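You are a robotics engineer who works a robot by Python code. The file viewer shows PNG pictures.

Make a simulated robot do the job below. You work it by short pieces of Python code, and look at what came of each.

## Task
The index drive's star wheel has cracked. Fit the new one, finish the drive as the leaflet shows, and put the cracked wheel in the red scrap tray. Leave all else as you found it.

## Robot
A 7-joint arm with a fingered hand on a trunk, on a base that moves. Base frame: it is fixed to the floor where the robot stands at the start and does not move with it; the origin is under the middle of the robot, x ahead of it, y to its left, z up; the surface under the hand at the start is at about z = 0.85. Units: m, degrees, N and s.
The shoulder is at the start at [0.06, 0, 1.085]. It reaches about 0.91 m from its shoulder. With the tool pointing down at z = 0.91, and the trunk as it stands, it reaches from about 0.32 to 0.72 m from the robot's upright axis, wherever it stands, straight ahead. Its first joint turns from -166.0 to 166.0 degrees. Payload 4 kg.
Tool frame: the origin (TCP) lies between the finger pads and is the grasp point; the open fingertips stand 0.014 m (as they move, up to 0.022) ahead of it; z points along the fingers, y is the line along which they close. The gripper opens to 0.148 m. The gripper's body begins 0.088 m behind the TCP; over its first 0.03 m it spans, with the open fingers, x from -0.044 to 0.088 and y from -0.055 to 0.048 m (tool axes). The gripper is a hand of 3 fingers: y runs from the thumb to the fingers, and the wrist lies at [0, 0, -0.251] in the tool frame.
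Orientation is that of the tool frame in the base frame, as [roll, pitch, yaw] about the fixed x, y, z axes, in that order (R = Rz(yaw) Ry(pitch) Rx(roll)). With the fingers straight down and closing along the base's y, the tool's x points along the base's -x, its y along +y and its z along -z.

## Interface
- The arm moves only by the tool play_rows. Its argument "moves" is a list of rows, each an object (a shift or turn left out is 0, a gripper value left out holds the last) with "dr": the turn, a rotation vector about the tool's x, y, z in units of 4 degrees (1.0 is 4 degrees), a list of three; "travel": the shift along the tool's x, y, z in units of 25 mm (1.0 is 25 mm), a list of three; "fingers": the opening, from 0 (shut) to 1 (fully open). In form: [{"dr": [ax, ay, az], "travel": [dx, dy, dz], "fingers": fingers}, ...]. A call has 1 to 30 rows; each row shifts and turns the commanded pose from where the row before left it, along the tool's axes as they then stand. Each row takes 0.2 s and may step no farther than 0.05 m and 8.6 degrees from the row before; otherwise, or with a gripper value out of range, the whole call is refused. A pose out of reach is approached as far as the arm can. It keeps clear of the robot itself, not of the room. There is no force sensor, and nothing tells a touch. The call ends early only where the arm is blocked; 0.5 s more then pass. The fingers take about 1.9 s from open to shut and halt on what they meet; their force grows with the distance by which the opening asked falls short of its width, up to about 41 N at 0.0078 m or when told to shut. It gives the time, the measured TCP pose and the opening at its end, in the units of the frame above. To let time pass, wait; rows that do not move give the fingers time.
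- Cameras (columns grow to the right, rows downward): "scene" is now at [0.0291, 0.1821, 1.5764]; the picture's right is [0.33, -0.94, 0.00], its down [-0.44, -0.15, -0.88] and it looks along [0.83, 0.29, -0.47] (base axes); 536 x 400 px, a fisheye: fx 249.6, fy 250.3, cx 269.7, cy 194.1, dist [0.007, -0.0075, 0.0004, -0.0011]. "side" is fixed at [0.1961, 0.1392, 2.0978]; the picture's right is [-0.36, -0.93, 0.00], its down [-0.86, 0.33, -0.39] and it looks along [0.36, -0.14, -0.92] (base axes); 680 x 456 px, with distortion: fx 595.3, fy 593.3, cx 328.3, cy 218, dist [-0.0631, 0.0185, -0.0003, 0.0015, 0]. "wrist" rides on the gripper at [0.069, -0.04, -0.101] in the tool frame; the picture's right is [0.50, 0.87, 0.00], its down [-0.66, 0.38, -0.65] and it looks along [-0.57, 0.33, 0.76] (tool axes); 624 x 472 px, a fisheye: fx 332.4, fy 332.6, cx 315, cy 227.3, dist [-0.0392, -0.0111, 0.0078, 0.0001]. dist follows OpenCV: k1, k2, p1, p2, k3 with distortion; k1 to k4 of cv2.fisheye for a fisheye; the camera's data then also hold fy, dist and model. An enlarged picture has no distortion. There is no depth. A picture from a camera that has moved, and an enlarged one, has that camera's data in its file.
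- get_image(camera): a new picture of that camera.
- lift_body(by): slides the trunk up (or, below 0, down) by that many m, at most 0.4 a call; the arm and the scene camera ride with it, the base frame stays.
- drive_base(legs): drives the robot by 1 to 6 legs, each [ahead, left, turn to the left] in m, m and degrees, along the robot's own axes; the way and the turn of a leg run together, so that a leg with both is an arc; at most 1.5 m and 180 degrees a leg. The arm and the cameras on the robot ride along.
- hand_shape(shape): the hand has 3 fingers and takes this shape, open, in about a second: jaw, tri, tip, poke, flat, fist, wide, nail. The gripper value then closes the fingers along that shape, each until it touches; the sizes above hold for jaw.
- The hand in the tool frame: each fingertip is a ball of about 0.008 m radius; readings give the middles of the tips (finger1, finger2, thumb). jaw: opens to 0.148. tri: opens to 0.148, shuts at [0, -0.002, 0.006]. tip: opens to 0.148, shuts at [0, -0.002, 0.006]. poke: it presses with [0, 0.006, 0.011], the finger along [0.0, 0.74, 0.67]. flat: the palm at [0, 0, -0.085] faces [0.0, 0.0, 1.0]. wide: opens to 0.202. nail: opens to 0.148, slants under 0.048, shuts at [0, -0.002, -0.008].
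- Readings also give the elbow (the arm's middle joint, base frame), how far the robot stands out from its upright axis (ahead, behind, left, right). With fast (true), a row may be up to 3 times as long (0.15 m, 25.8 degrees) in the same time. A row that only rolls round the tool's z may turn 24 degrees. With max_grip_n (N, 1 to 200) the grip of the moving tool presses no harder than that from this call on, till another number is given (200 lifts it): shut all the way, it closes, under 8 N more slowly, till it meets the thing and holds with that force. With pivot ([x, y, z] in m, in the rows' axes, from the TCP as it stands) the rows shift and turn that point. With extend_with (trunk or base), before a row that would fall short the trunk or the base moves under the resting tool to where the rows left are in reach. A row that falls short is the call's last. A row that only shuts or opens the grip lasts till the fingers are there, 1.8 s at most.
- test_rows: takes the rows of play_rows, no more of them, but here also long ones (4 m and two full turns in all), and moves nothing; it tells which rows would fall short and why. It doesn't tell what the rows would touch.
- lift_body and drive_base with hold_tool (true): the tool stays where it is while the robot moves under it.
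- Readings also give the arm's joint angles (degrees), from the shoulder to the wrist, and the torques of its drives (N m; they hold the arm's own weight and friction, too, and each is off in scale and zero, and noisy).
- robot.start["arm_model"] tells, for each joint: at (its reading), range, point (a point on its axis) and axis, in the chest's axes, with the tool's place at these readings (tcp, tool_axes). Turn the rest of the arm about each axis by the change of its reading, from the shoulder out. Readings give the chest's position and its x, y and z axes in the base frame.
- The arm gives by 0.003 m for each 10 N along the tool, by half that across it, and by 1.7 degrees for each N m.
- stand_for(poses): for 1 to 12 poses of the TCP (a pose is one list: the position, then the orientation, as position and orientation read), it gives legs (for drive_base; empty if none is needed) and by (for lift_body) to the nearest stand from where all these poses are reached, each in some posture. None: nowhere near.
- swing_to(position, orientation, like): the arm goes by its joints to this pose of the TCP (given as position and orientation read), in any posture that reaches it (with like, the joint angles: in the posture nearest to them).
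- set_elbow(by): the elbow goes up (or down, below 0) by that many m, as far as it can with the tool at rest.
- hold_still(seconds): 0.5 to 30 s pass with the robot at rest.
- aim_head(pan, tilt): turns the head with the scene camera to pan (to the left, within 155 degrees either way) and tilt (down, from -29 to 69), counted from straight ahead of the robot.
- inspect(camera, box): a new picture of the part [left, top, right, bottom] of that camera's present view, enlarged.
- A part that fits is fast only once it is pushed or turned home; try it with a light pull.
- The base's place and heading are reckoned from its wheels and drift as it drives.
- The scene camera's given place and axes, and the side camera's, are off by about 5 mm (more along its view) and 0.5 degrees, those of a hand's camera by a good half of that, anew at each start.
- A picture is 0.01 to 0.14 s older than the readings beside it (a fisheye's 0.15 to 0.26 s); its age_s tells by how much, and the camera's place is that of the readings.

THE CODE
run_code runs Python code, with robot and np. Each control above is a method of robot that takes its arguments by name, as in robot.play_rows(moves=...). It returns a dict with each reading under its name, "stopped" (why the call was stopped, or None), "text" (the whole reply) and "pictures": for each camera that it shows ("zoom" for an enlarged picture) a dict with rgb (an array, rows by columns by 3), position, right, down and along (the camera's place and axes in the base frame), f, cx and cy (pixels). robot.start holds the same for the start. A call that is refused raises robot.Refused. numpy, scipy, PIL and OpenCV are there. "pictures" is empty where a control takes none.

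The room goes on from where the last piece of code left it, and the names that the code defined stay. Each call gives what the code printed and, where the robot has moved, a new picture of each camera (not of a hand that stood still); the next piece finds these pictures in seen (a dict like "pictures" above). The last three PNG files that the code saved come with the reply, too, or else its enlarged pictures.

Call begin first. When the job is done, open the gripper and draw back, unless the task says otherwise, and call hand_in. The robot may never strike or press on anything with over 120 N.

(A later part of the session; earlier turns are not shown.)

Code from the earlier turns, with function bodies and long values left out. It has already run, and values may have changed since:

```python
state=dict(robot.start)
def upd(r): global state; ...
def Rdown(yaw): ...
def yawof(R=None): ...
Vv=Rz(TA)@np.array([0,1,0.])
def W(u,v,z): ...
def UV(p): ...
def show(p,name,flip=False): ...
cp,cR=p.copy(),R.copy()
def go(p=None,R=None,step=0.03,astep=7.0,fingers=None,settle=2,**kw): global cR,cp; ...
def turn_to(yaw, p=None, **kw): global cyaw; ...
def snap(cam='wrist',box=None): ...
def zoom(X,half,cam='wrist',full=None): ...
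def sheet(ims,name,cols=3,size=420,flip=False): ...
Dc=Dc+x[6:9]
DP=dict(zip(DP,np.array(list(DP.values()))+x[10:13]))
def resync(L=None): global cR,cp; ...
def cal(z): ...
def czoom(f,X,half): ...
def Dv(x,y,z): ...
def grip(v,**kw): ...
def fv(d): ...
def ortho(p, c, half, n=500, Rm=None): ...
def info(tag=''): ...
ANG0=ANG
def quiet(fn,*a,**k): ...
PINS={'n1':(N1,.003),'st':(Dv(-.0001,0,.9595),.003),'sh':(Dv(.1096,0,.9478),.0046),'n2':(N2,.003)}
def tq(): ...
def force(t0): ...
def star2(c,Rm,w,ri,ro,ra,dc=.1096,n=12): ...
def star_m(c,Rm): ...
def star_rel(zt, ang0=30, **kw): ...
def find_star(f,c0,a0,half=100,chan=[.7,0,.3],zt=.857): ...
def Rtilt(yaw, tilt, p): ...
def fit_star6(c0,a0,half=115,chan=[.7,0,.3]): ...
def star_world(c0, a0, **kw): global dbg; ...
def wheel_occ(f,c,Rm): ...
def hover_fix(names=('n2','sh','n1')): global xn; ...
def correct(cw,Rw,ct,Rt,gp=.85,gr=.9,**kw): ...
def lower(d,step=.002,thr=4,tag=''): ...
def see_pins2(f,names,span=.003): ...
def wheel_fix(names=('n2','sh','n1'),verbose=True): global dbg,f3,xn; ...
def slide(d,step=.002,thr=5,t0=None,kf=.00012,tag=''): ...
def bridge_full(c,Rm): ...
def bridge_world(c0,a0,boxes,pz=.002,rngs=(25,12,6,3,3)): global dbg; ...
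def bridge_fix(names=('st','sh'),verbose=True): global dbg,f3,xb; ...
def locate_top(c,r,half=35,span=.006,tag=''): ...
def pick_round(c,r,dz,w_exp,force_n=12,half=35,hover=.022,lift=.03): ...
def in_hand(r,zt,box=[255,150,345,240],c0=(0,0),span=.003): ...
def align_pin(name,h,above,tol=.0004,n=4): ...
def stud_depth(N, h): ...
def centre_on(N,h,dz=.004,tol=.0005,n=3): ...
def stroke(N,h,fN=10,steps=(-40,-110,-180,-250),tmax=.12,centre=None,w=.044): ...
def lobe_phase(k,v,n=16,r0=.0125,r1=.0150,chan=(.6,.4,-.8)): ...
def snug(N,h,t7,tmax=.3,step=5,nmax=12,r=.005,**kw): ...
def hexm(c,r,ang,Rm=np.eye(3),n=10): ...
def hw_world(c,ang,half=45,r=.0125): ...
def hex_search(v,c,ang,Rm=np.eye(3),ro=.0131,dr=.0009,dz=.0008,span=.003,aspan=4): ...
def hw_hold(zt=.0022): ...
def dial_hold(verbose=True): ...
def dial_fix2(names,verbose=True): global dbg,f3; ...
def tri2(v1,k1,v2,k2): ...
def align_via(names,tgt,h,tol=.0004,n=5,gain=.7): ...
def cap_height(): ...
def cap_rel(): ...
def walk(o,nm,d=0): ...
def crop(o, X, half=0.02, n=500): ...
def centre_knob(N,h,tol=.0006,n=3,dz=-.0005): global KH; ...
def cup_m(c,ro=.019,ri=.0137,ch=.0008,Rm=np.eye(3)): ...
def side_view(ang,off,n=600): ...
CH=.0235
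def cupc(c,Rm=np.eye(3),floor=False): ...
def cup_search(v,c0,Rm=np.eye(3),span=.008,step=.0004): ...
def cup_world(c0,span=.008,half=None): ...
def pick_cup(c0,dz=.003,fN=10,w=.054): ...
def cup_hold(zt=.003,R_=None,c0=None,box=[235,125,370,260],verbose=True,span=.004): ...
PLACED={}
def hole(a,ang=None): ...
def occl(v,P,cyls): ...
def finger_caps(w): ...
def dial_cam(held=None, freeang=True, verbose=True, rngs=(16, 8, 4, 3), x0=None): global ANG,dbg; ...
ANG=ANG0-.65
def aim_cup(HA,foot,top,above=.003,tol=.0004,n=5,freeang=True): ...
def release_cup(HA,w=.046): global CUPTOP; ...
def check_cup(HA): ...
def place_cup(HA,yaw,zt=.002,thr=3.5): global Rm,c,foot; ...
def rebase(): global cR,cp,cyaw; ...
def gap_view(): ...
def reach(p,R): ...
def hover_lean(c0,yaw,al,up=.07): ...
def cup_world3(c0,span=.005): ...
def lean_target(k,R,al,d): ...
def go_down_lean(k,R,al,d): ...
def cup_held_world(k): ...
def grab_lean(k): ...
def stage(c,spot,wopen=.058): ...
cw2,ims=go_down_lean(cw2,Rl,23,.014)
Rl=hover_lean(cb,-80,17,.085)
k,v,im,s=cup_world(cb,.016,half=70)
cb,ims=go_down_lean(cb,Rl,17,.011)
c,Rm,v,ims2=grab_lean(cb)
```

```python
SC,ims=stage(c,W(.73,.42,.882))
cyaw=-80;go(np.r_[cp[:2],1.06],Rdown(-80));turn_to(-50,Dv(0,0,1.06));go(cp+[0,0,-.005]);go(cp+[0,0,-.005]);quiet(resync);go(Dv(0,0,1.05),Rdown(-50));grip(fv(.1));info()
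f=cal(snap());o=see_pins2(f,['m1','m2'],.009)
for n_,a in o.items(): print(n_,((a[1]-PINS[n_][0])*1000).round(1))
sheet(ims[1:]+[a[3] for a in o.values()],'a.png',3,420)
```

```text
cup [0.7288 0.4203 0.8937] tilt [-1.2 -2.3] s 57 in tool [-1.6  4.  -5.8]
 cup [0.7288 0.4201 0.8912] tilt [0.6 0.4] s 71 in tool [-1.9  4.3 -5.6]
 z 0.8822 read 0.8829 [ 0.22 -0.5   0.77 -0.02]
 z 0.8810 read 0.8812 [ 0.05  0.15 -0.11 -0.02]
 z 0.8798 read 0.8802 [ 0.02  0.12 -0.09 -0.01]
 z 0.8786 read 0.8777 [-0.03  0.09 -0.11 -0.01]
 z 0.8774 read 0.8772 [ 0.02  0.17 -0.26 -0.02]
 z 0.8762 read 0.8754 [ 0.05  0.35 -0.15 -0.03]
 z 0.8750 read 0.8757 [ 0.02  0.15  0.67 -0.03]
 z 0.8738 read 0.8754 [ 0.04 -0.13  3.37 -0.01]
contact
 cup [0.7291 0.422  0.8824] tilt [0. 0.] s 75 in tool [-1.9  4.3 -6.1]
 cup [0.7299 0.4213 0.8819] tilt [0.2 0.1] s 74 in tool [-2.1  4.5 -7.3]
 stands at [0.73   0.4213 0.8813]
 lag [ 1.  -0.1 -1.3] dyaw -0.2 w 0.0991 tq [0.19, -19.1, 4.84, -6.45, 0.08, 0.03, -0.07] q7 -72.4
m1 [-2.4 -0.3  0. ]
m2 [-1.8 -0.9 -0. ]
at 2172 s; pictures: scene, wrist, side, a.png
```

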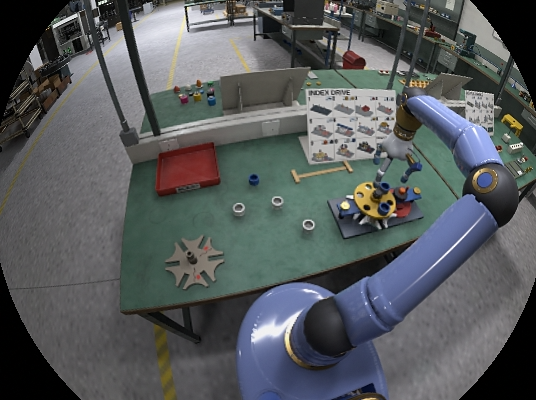

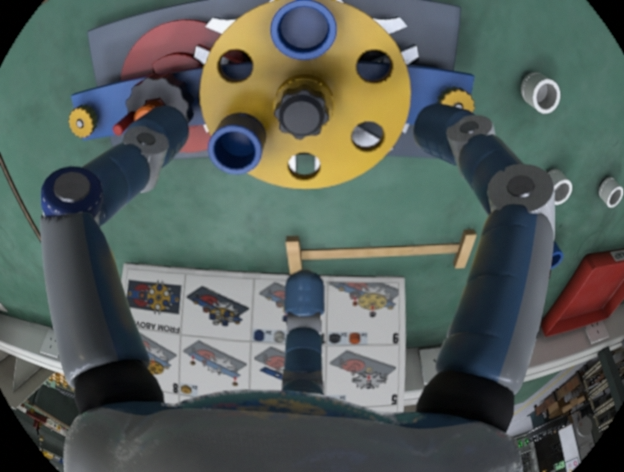

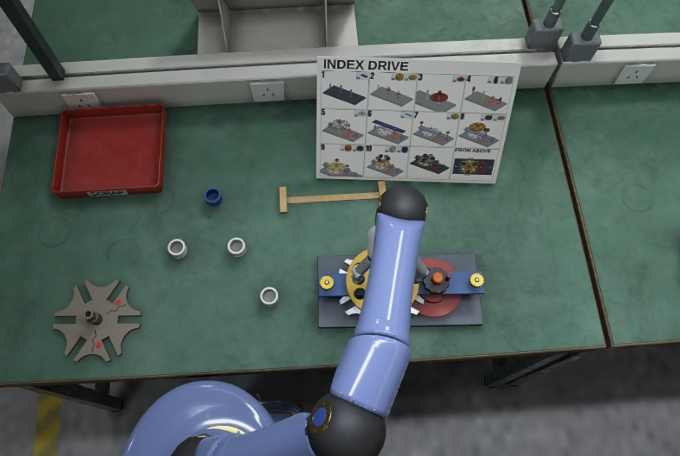

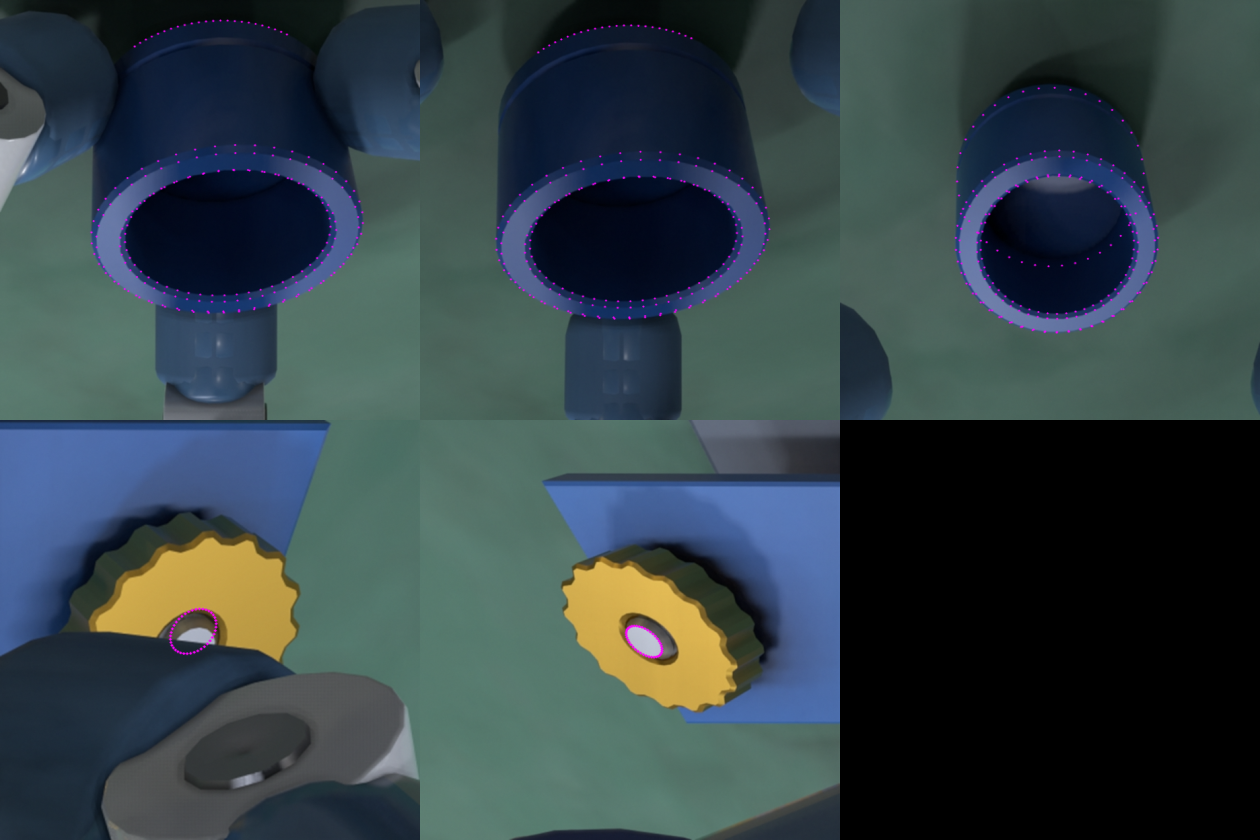

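```python
grip(fv(.054));turn_to(-50,np.r_[SC[:2],1.03],settle=0);go(np.r_[SC[:2],.96]);info()
ims0=pick_cup(np.r_[SC[:2],.882])
dep,ims=place_cup(150,10,zt=.002)
if dep>.007: ims.append(release_cup(150))
sheet(ims,'a.png',3,450)
```

```text
lag [-0.4  2.1 -2. ] dyaw -0.3 w 0.0538 tq [0.57, -27.93, 5.1, -5.36, 0.14, 0.01, -0.09] q7 -30.8
[0.8208 0.1857 0.882 ] [0.7277 0.4227 0.882 ] 76.20079
 e [-1.   0.8  0.4] s 82 tilt [ 0.08 -0.01]
 e [-0.  -0.3 -0.5] s 78 tilt [ 0.02 -0.06]
 at grip e [ 0.2  0.1 -0.7] free True
 width 0.0344 [[0.0207, 0.0123, 0.0064], [-0.0223, 0.0121, 0.0065], [0.0002, -0.0253, 0.0059]]
 lifted 0.0341
 lag [-0.1  2.3 -2.2] dyaw -0.1 w 0.0337 tq [0.18, -20.19, 5.77, -5.83, 0.0, 0.13, -0.04] q7 -117.3
held s 53 top [-1.14 -0.14  4.14] tilt [-0.64  0.12] foot [-1.07  0.22 36.14]
  dial n 175 med 0.27 inl 0.98 x [1.2 1.1 0.3] ang -0.85 sd [0.33 0.21 0.11] 0.11
 e [ -2.34  -3.71 -33.07] tilt [ 0.29 -0.09]
  dial n 128 med 0.27 inl 0.97 x [ 1.5 -0.4 -0.6] ang -1.04 sd [0.1  0.12 0.07] 0.11
 e [-1.54  0.09 -0.53] tilt [-0.19 -0.2 ]
held s 48 top [-1.21 -0.09  4.31] tilt [-0.49  0.33] foot [-1.03  0.18 36.31]
  dial n 128 med 0.27 inl 0.98 x [ 1.5 -0.4 -0.6] ang -1.05 sd [0.1  0.12 0.07] 0.11
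 e [ -1.51   0.14 -27.36] tilt [-0.19 -0.2 ]
  dial n 100 med 0.21 inl 1.00 x [ 0.8 -0.4  0.5] ang -1.01 sd [0.09 0.1  0.07] 0.11
 e [ 0.6   0.71 -0.16] tilt [-0.13 -0.24]
  dial n 103 med 0.24 inl 0.98 x [ 1.5 -0.2 -0.2] ang -0.97 sd [0.09 0.1  0.07] 0.11
 e [-0.91  0.54  0.02] tilt [-0.13 -0.2 ]
  dial n 103 med 0.22 inl 1.00 x [ 1.2 -0.4 -0.2] ang -0.95 sd [0.09 0.1  0.07] 0.11
 e [-0.09  0.08 -0.7 ] tilt [-0.17 -0.25]
 z 0.9682 read 0.9678 [-0.03 -0.2   0.34  0.01]
 z 0.9669 read 0.9661 [ 0.07  0.01 -0.41  0.02]
 z 0.9656 read 0.9646 [ 0.03 -0.08 -0.22  0.  ]
 z 0.9643 read 0.9645 [-0.21 -0.28  0.22  0.01]
 z 0.9630 read 0.9628 [ 0.17  0.35 -0.27  0.01]
 z 0.9617 read 0.9620 [ 0.29  0.54 -1.37 -0.03]
 z 0.9604 read 0.9607 [-0.18 -0.53  0.79  0.04]
 z 0.9591 read 0.9589 [ 0.02  0.01 -0.46  0.02]
 z 0.9578 read 0.9582 [ 0.11 -0.02  0.46  0.01]
 z 0.9565 read 0.9571 [0.09 0.16 1.39 0.01]
 z 0.9552 read 0.9568 [-0.28  0.54  3.14  0.01]
 z 0.9539 read 0.9564 [-0.05  0.5   4.96  0.01]
contact
depth 11.9
held s 52 top [-1.5   0.25  3.45] tilt [0.57 1.03] foot [-0.93 -0.07 35.44]
 open [[0.0268, 0.0153, 0.0053], [-0.0258, 0.0152, 0.0053], [-0.0002, -0.0303, 0.0061]]
 up [0.02 0.1  0.68 0.  ]
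  dial n 111 med 0.31 inl 0.97 x [ 1.7 -0.4 -0.2] ang -1.61 sd [0.11 0.13 0.08] 0.11
 cup 150 score 66 off [ 0.6 -0.1  0.3] tilt [-2.3 -0.5]
at 2210 s; pictures: scene, wrist, side, a.png
```

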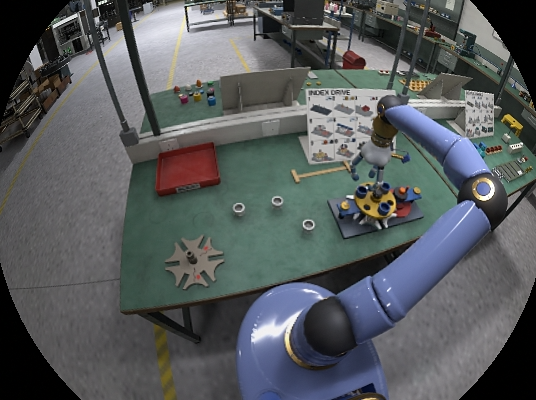

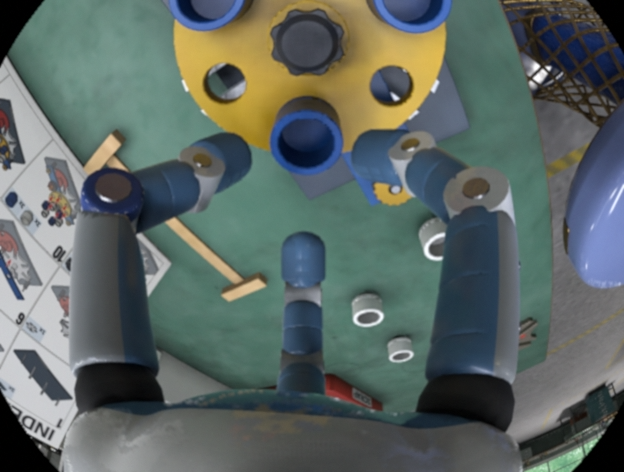

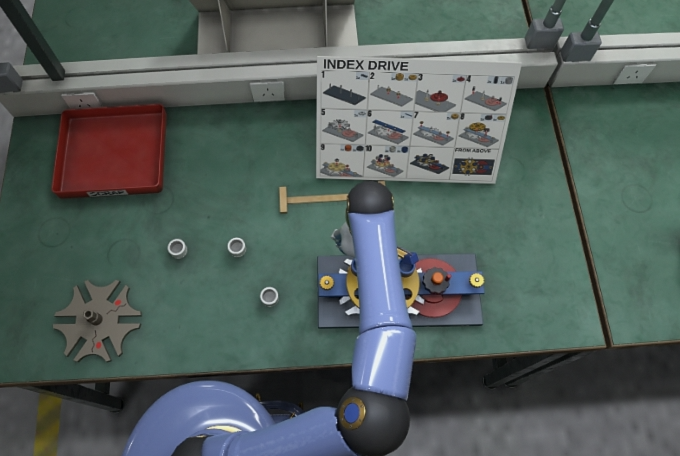

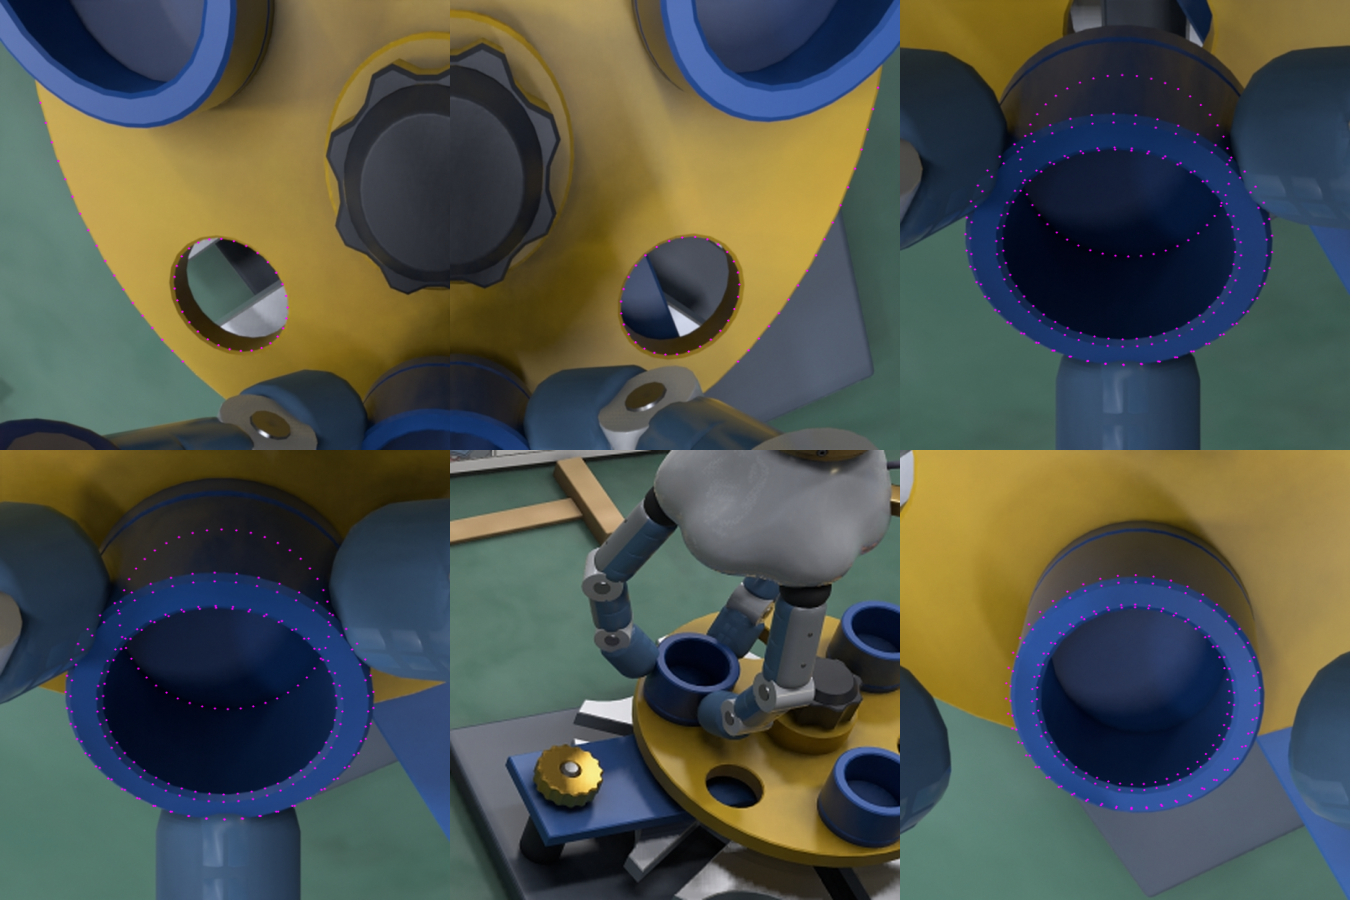

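```python
import inspect as _insp
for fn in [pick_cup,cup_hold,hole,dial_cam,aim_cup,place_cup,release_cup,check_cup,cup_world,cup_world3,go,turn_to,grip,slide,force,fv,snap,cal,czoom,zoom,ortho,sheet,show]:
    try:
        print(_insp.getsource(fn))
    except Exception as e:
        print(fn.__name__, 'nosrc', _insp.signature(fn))
print(PLACED)
print(info())
```

```text
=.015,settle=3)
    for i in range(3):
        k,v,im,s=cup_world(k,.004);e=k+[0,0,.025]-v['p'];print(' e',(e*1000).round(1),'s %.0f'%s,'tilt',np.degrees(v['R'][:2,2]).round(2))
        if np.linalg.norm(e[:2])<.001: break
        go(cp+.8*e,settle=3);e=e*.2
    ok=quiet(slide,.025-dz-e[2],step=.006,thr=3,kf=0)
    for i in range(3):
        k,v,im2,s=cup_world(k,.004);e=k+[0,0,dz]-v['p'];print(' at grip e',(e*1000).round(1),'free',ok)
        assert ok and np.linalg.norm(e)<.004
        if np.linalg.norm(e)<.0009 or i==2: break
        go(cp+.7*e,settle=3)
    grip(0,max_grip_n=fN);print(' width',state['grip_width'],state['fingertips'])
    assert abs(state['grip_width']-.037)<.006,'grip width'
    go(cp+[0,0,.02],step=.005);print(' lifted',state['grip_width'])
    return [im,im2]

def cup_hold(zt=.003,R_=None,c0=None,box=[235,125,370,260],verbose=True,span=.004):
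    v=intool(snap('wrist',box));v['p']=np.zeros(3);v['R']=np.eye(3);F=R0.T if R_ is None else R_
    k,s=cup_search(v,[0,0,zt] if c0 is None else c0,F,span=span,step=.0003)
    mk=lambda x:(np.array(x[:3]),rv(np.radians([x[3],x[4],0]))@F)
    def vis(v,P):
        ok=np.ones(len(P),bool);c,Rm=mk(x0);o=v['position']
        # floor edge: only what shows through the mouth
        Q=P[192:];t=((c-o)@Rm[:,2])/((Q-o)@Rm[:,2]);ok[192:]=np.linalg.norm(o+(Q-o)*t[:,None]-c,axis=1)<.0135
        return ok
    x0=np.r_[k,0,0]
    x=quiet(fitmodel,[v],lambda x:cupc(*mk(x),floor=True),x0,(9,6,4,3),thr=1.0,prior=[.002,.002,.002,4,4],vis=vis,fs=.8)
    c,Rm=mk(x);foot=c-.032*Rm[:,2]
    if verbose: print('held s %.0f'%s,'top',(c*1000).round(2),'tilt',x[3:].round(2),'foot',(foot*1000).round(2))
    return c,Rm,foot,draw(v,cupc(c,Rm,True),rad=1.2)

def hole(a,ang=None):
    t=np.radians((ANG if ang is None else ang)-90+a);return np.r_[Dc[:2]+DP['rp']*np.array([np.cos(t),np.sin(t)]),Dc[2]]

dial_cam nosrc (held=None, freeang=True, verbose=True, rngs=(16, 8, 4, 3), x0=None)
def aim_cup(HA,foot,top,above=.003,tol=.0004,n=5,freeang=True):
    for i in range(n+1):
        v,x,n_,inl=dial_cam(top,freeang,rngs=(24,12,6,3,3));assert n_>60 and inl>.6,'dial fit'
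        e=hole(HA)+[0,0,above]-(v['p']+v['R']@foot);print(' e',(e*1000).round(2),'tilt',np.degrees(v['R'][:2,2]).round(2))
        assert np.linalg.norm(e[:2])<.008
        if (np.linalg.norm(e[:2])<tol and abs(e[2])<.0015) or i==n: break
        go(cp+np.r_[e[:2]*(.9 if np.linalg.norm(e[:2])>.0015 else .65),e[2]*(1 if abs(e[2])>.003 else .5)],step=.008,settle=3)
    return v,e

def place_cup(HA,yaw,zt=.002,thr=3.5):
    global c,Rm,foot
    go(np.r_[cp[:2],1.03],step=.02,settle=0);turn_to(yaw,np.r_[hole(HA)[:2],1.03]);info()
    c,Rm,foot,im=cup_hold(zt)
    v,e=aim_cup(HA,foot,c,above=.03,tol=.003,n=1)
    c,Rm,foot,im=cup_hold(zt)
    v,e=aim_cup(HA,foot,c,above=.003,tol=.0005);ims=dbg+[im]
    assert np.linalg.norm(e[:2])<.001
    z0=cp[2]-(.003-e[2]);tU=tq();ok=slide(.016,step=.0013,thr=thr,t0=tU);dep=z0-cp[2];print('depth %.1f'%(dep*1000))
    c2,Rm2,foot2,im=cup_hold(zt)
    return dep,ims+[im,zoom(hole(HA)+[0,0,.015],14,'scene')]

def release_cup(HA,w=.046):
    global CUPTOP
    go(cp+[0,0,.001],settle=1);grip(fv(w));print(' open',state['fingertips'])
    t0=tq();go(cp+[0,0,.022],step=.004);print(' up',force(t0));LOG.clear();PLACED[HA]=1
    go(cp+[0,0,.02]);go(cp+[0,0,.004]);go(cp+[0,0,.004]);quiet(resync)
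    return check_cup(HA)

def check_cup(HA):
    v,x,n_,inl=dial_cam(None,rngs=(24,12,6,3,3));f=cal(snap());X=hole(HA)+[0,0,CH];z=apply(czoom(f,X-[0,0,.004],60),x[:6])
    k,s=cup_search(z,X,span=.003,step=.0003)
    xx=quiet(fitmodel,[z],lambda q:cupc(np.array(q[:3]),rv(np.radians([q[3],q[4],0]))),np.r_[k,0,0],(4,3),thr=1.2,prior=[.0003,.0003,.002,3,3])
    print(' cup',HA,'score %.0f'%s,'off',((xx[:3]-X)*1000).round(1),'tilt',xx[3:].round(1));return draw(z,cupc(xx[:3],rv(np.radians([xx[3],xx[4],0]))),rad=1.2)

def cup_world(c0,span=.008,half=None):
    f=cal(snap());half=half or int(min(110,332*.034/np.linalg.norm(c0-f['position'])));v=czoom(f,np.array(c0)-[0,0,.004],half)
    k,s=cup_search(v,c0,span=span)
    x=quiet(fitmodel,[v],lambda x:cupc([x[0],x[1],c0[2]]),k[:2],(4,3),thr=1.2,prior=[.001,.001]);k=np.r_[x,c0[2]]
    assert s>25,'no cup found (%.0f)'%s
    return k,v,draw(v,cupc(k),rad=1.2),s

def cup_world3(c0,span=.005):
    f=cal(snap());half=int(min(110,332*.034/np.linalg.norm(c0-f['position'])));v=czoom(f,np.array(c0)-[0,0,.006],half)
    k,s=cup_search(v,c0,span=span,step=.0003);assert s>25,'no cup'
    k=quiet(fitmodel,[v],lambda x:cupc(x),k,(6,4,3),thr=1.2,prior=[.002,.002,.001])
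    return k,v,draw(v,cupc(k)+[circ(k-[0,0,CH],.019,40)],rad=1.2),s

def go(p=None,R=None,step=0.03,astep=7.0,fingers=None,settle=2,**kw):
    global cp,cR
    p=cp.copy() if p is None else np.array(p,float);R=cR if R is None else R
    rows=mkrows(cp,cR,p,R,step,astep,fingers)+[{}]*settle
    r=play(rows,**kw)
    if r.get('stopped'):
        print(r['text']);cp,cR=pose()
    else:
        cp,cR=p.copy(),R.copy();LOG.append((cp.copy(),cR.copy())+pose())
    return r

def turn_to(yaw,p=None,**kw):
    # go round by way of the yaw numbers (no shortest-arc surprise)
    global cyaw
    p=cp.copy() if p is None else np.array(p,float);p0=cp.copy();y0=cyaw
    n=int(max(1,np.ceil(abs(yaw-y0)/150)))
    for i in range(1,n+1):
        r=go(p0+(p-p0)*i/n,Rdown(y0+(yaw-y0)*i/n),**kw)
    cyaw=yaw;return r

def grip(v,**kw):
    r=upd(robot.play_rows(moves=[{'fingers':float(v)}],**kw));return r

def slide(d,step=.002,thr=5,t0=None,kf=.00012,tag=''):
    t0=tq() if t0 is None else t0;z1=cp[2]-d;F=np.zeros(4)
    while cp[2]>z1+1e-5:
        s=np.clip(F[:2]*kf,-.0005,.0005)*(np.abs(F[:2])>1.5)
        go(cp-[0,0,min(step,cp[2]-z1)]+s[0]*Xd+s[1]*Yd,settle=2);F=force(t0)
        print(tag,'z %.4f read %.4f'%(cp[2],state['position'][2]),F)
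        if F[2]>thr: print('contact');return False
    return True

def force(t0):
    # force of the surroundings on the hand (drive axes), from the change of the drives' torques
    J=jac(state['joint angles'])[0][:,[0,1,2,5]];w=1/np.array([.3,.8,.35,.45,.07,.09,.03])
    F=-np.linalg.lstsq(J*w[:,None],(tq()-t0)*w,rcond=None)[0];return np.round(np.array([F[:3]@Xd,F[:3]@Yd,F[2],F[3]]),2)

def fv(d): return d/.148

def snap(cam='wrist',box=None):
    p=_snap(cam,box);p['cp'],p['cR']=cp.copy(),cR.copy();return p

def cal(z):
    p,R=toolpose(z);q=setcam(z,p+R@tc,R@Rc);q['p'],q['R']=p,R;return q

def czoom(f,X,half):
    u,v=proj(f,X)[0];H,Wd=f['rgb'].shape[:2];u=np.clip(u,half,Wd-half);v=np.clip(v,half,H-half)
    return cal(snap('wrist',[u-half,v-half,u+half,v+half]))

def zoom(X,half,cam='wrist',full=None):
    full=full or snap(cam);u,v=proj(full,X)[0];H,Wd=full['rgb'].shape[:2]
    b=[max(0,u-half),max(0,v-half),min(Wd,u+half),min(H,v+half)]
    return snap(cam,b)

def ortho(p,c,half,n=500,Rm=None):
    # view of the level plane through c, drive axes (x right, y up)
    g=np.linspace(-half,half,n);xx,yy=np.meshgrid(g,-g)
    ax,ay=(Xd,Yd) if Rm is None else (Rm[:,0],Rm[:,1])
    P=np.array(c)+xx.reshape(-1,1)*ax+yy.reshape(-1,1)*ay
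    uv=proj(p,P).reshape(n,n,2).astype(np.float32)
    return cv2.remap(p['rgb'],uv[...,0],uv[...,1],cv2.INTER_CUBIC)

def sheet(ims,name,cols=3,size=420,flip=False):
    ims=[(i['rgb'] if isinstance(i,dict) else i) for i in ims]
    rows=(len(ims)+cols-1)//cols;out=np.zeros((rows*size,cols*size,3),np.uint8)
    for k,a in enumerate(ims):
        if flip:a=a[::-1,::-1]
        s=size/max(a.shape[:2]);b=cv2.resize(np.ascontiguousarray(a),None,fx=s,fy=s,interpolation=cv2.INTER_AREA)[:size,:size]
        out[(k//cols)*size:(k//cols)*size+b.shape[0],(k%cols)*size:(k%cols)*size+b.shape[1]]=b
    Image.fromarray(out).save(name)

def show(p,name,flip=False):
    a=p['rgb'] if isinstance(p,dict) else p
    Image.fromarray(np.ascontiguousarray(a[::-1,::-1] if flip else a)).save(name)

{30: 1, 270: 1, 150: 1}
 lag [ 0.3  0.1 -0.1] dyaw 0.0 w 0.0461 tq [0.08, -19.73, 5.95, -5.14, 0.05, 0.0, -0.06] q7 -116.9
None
at 2210 s; pictures: none, as the robot has not moved
```

```python
print(cp,cyaw,Dc,DP,ANG,ANG0,CH)
s=snap('scene');show(s,'a.png');s2=snap('side');show(s2,'b.png');show(snap('wrist'),'c.png')
```

```text
[ 0.5263 -0.0539  1.0069] 10 [ 0.4847 -0.087   0.9299] {'Rr': np.float64(0.07475239111978402), 'rp': np.float64(0.05388690649183126), 'rh': np.float64(0.012320546422036775)} -21.726198043954767 -20.119150125350046 0.0235
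at 2210 s; pictures: a.png, b.png, c.png
```

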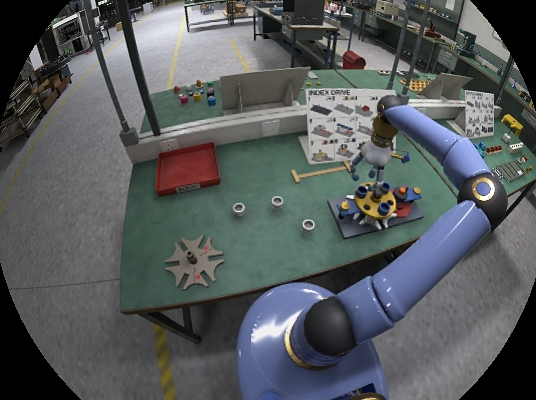

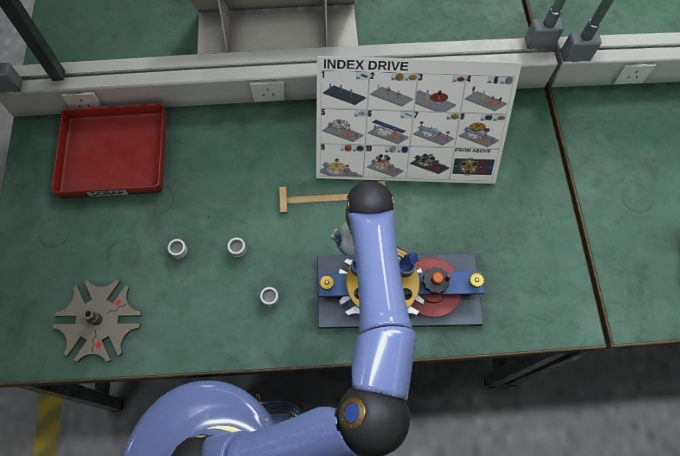

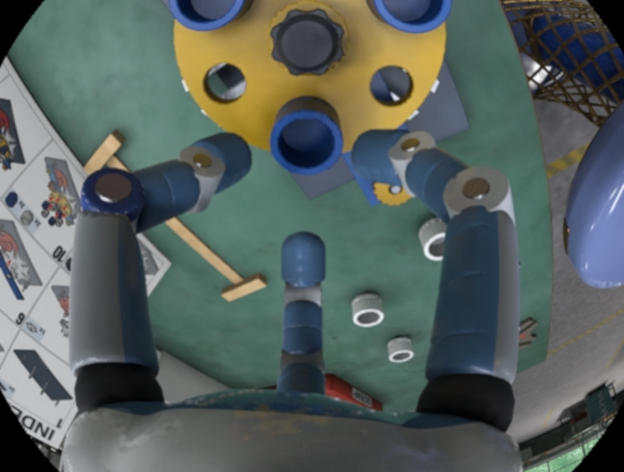

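```python
a=snap('side',[405,130,505,190]);b=snap('side',[318,135,418,190]);c_=snap('side',[310,50,530,190])
show(a,'a.png');show(b,'b.png');show(c_,'c.png')
```

```text
at 2210 s; pictures: a.png, b.png, c.png
```

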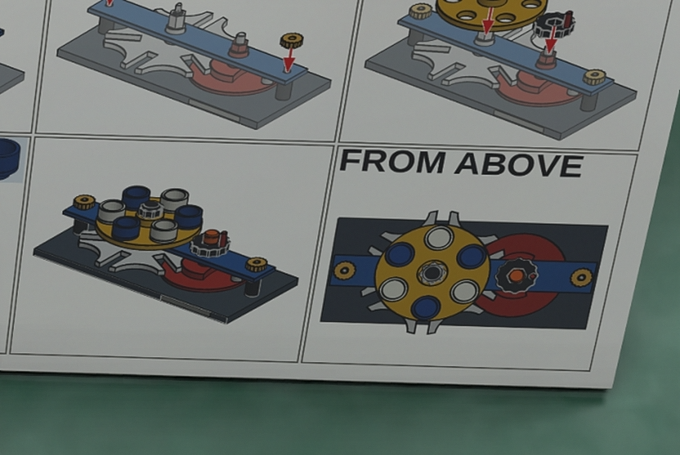

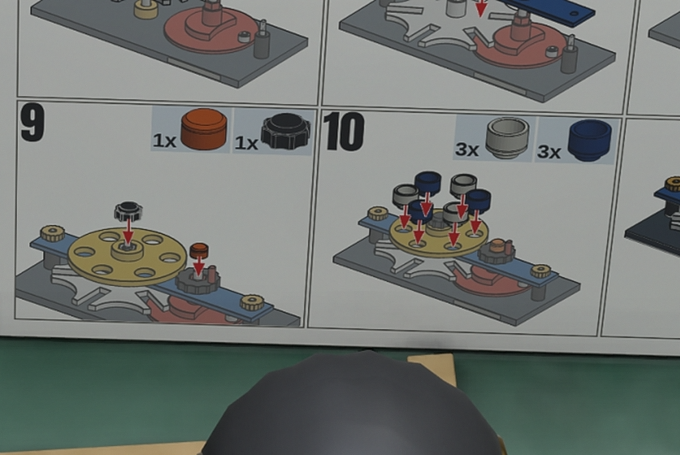

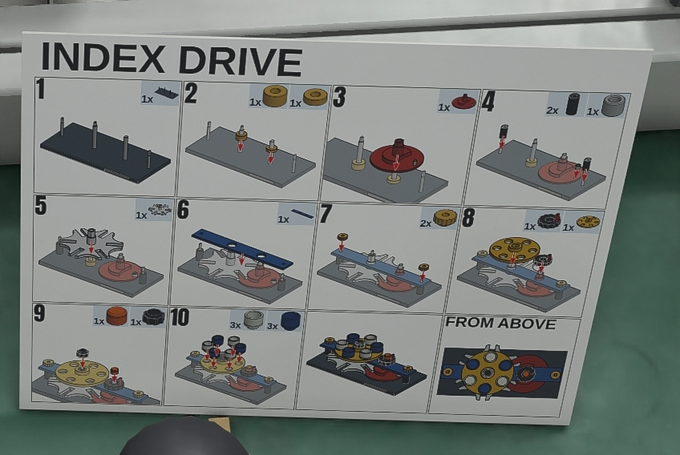

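```python
print([ (j.get('range')) for j in robot.start['arm_model']['joints']] if 'joints' in robot.start['arm_model'] else robot.start['arm_model'])
go(np.r_[cp[:2],1.03],step=.02,settle=0)
cw1=W(.487,.296,.882)
turn_to(-82.5,np.r_[cw1[:2],1.03]);grip(fv(.054));go(np.r_[cw1[:2],.96],step=.02);info()
k,v,im,s=cup_world(cw1,.012);print(k,UV(k),s);show(im,'a.png')
```

```text
{'at': [34.54, -6.43, 1.73, 126.41, 0.21, 60.02, -122.92], 'range': [[-164.0, 164.0], [-84.0, 118.0], [-147.0, 147.0], [2.0, 147.0], [-164.0, 164.0], [-115.0, 115.0], [-172.0, 172.0]], 'point': [[0.06, 0.0, -0.1617], [0.06, 0.0, 0.0002], [0.0507, 0.0064, 0.1005], [0.0595, 0.0017, 0.3388], [0.1501, -0.0568, 0.3187], [0.31, -0.1604, 0.2088], [0.31, -0.1604, 0.1388]], 'axis': [[0.0, 0.0, -1.0], [0.5669, 0.8238, 0.0], [-0.0923, 0.0635, 0.9937], [0.5419, 0.8404, -0.0034], [0.727, -0.4708, -0.4998], [0.5434, 0.8395, -0.0002], [-0.0001, -0.0001, -1.0]], 'slides': [False, False, False, False, False, False, False], 'tcp': [0.3099, -0.1604, -0.0419], 'tool_axes': [[-1.0, -0.0001, 0.0001], [-0.0001, 1.0, -0.0001], [-0.0001, -0.0001, -1.0]]}
 lag [-1.4  0.9  0.2] dyaw 0.4 w 0.0541 tq [0.53, -11.33, 2.66, -6.14, 0.03, -0.07, -0.09] q7 -14.3
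[0.5521 0.1399 0.882 ] [0.485  0.2986 0.882 ] 100.0
at 2216 s; pictures: scene, wrist, side, a.png
```

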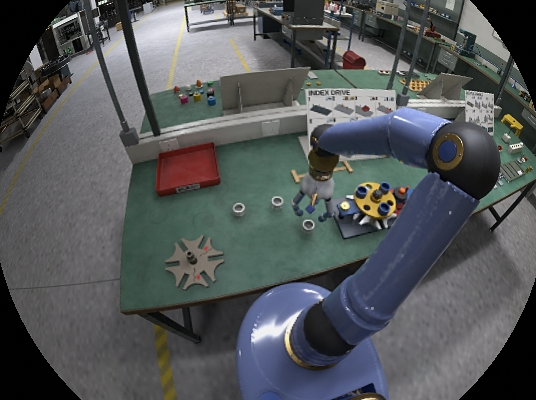

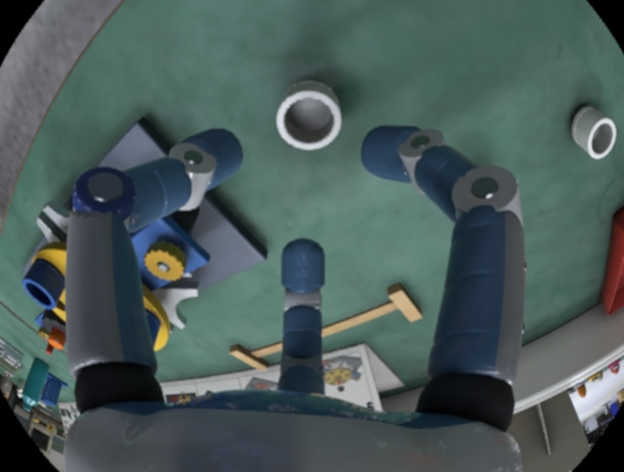

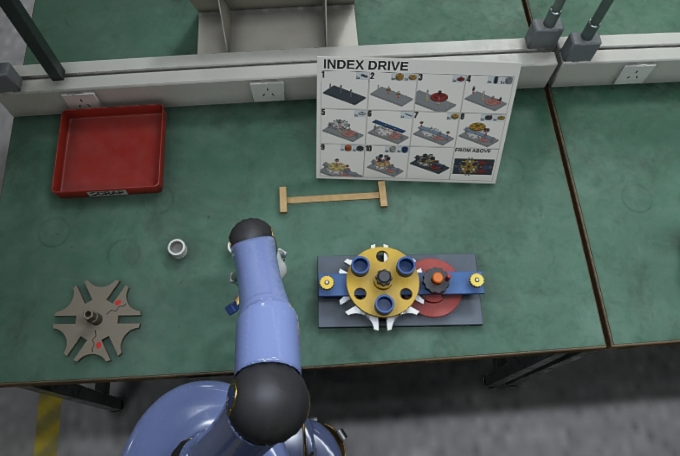

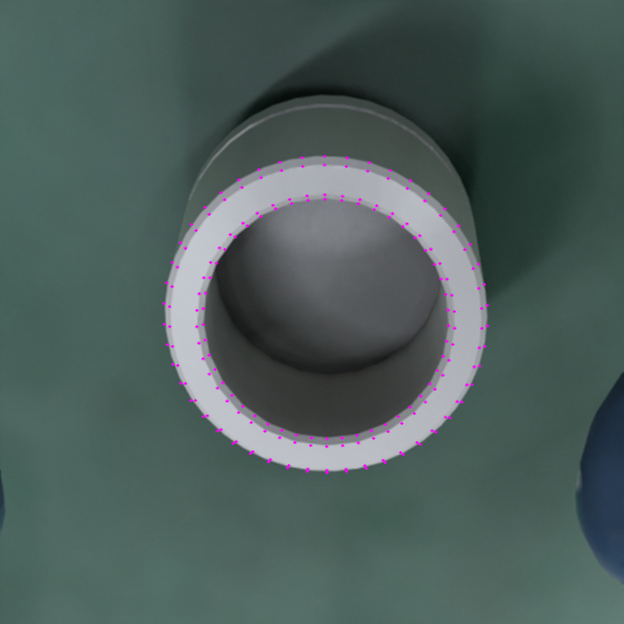

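```python
ims=pick_cup(k,dz=.003)
go(np.r_[cp[:2],.96],step=.015)
c,Rm,foot,im=cup_hold(.003);sheet(ims+[im],'a.png');print(state['fingertips'])
```

```text
[0.552  0.1399 0.882 ] [0.4849 0.2986 0.882 ] 100.0
 e [0.2 0.2 0.8] s 100 tilt [-0.15  0.16]
 at grip e [-0.8  0.4  0.3] free True
 at grip e [ 0.8 -0.9 -0.3] free True
 at grip e [-0.5  0.3 -0. ] free True
 width 0.0356 [[0.02, 0.0117, 0.0055], [-0.0219, 0.0122, 0.0056], [0.0001, -0.0266, 0.0057]]
 lifted 0.0351
held s 99 top [-1.44 -0.72  2.97] tilt [-0.32 -0.48] foot [-1.71 -0.54 34.97]
[[0.02, 0.0117, 0.0055], [-0.0207, 0.0123, 0.005], [-0.0001, -0.0259, 0.0053]]
at 2227 s; pictures: scene, wrist, side, a.png
```

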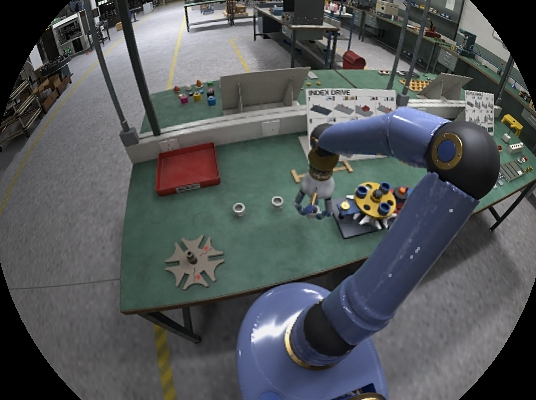

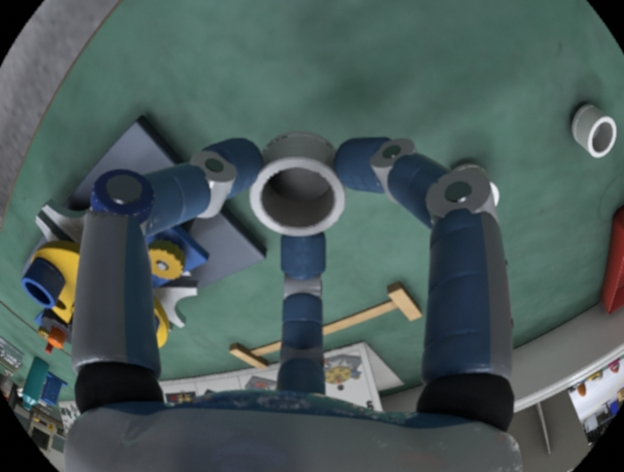

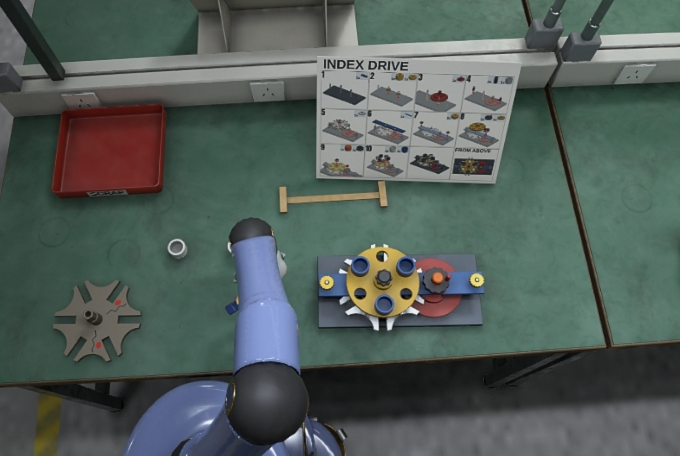

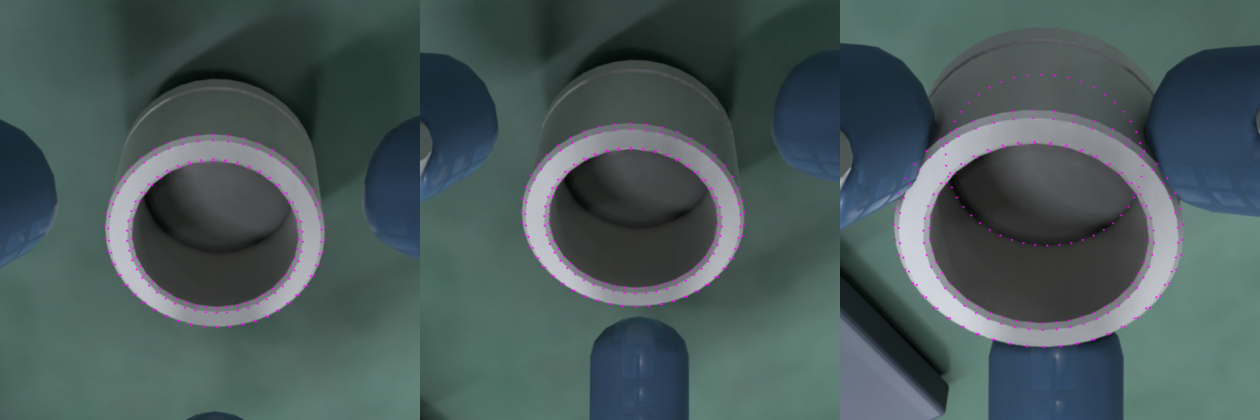

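```python
HA=90
go(np.r_[cp[:2],1.03],step=.02,settle=0);turn_to(-82.5,np.r_[hole(HA)[:2],1.03]);info()
c,Rm,foot,im=cup_hold(.003)
v,e=aim_cup(HA,foot,c,above=.03,tol=.003,n=1)
c,Rm,foot,im=cup_hold(.003)
v,e=aim_cup(HA,foot,c,above=.016,tol=.0006,n=3)
print('ANG',ANG-ANG0,yawof(v['R']))
sheet(dbg+[im,zoom(hole(HA)+[0,0,.02],22,'scene')],'a.png',size=560,cols=2)
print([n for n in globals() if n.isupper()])
```

```text
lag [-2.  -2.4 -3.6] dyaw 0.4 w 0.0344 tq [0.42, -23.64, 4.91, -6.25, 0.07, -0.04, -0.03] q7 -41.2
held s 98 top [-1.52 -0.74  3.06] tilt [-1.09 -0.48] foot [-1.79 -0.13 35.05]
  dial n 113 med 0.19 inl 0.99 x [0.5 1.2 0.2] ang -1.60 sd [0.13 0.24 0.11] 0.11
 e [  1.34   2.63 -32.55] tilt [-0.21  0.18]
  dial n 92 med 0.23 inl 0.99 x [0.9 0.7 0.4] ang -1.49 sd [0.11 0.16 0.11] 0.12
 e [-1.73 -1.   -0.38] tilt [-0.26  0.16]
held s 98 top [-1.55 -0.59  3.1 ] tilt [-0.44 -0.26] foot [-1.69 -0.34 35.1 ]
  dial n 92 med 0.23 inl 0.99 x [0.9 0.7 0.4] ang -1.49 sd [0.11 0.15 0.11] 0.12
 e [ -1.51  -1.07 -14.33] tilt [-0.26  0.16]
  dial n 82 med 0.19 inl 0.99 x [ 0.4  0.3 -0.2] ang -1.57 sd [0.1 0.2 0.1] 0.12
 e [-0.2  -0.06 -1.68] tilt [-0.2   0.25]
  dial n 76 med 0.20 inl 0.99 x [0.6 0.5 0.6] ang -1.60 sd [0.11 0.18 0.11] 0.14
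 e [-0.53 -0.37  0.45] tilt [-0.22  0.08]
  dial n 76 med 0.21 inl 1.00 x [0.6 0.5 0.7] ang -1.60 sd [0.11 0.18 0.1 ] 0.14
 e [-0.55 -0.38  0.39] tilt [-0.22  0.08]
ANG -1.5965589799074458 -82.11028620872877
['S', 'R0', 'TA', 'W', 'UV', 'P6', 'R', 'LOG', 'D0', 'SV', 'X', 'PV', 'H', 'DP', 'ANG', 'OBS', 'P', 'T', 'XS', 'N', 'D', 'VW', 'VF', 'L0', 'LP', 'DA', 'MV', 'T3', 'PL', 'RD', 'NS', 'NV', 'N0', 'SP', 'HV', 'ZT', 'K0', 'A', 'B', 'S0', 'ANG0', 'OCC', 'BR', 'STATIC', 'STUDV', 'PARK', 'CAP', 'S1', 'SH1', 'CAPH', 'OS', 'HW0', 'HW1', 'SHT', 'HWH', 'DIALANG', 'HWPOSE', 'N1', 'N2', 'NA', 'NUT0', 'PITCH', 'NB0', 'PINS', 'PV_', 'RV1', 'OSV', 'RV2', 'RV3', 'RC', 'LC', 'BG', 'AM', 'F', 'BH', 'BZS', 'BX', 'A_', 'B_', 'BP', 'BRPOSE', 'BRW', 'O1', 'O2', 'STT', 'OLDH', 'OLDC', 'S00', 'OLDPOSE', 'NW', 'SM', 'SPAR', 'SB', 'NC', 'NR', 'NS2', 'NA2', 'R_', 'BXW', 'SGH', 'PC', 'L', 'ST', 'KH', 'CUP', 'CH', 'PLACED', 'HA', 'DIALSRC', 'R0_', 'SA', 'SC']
at 2235 s; pictures: scene, wrist, side, a.png
```

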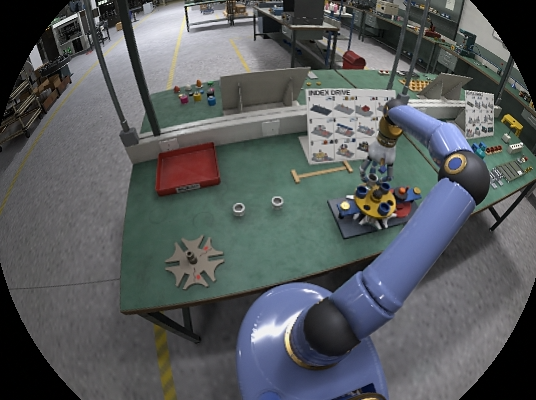

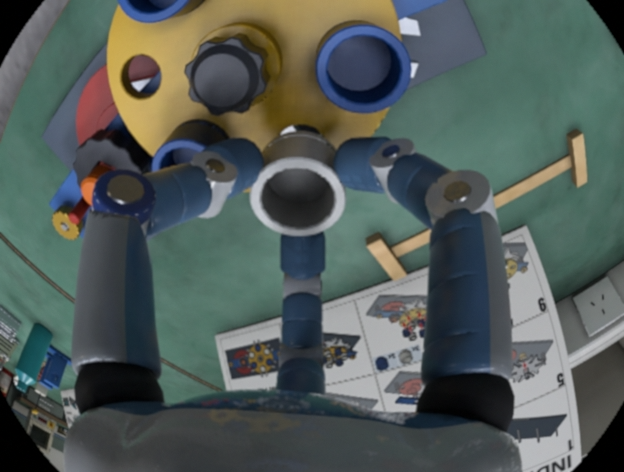

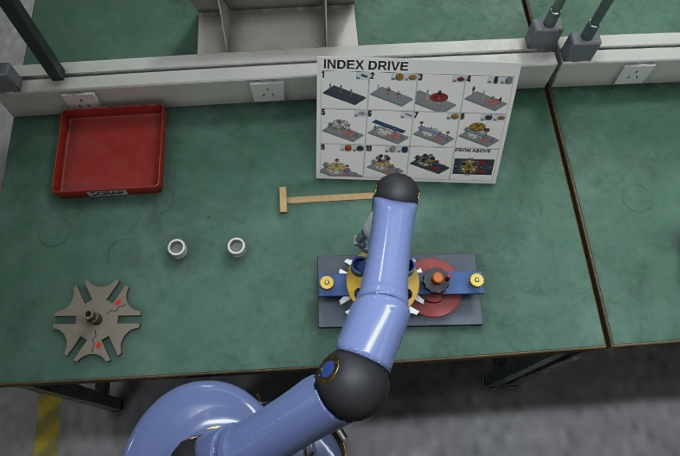

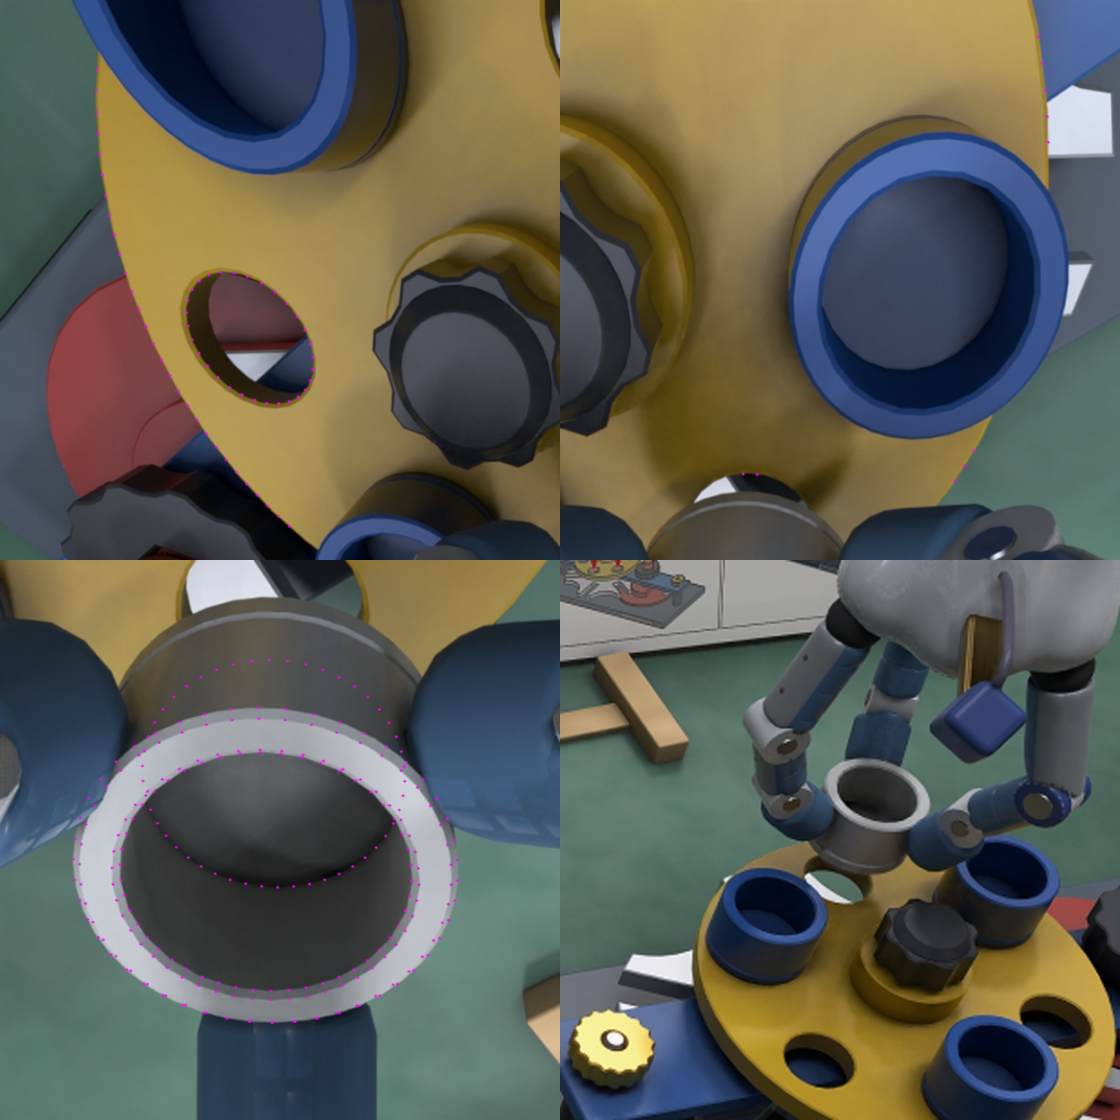

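```python
turn_to(-81.8,cp+np.r_[e[:2]*.6,0],settle=3)
tU=tq();ok=slide(.0125,step=.0025,thr=3,t0=tU,kf=0)
v,x,n_,inl=dial_cam(c,True,rngs=(24,12,6,3,3));c,Rm,foot,im=cup_hold(.003)
e=hole(HA)+[0,0,.003]-(v['p']+v['R']@foot);print(e*1000)
sheet(dbg+[zoom(hole(HA)+[0,0,.02],20,'scene'),snap('wrist',[120,20,340,240])],'a.png',size=560,cols=2)
```

```text
z 0.9800 read 0.9772 [-0.01 -0.16 -0.11 -0.01]
 z 0.9775 read 0.9746 [-0.1  -0.43  0.74 -0.01]
 z 0.9750 read 0.9735 [-0.16 -0.32 -0.    0.  ]
 z 0.9725 read 0.9715 [-0.12 -0.35  0.04 -0.01]
 z 0.9700 read 0.9693 [ 0.05  0.01 -0.28 -0.01]
  dial n 70 med 0.18 inl 1.00 x [ 1.3 -0.2 -0.5] ang -1.60 sd [0.13 0.15 0.11] 0.18
held s 97 top [-1.53 -0.51  2.86] tilt [-0.83 -1.17] foot [-2.18 -0.05 34.85]
[-0.8105  0.4214 -0.9546]
at 2239 s; pictures: scene, wrist, side, a.png
```

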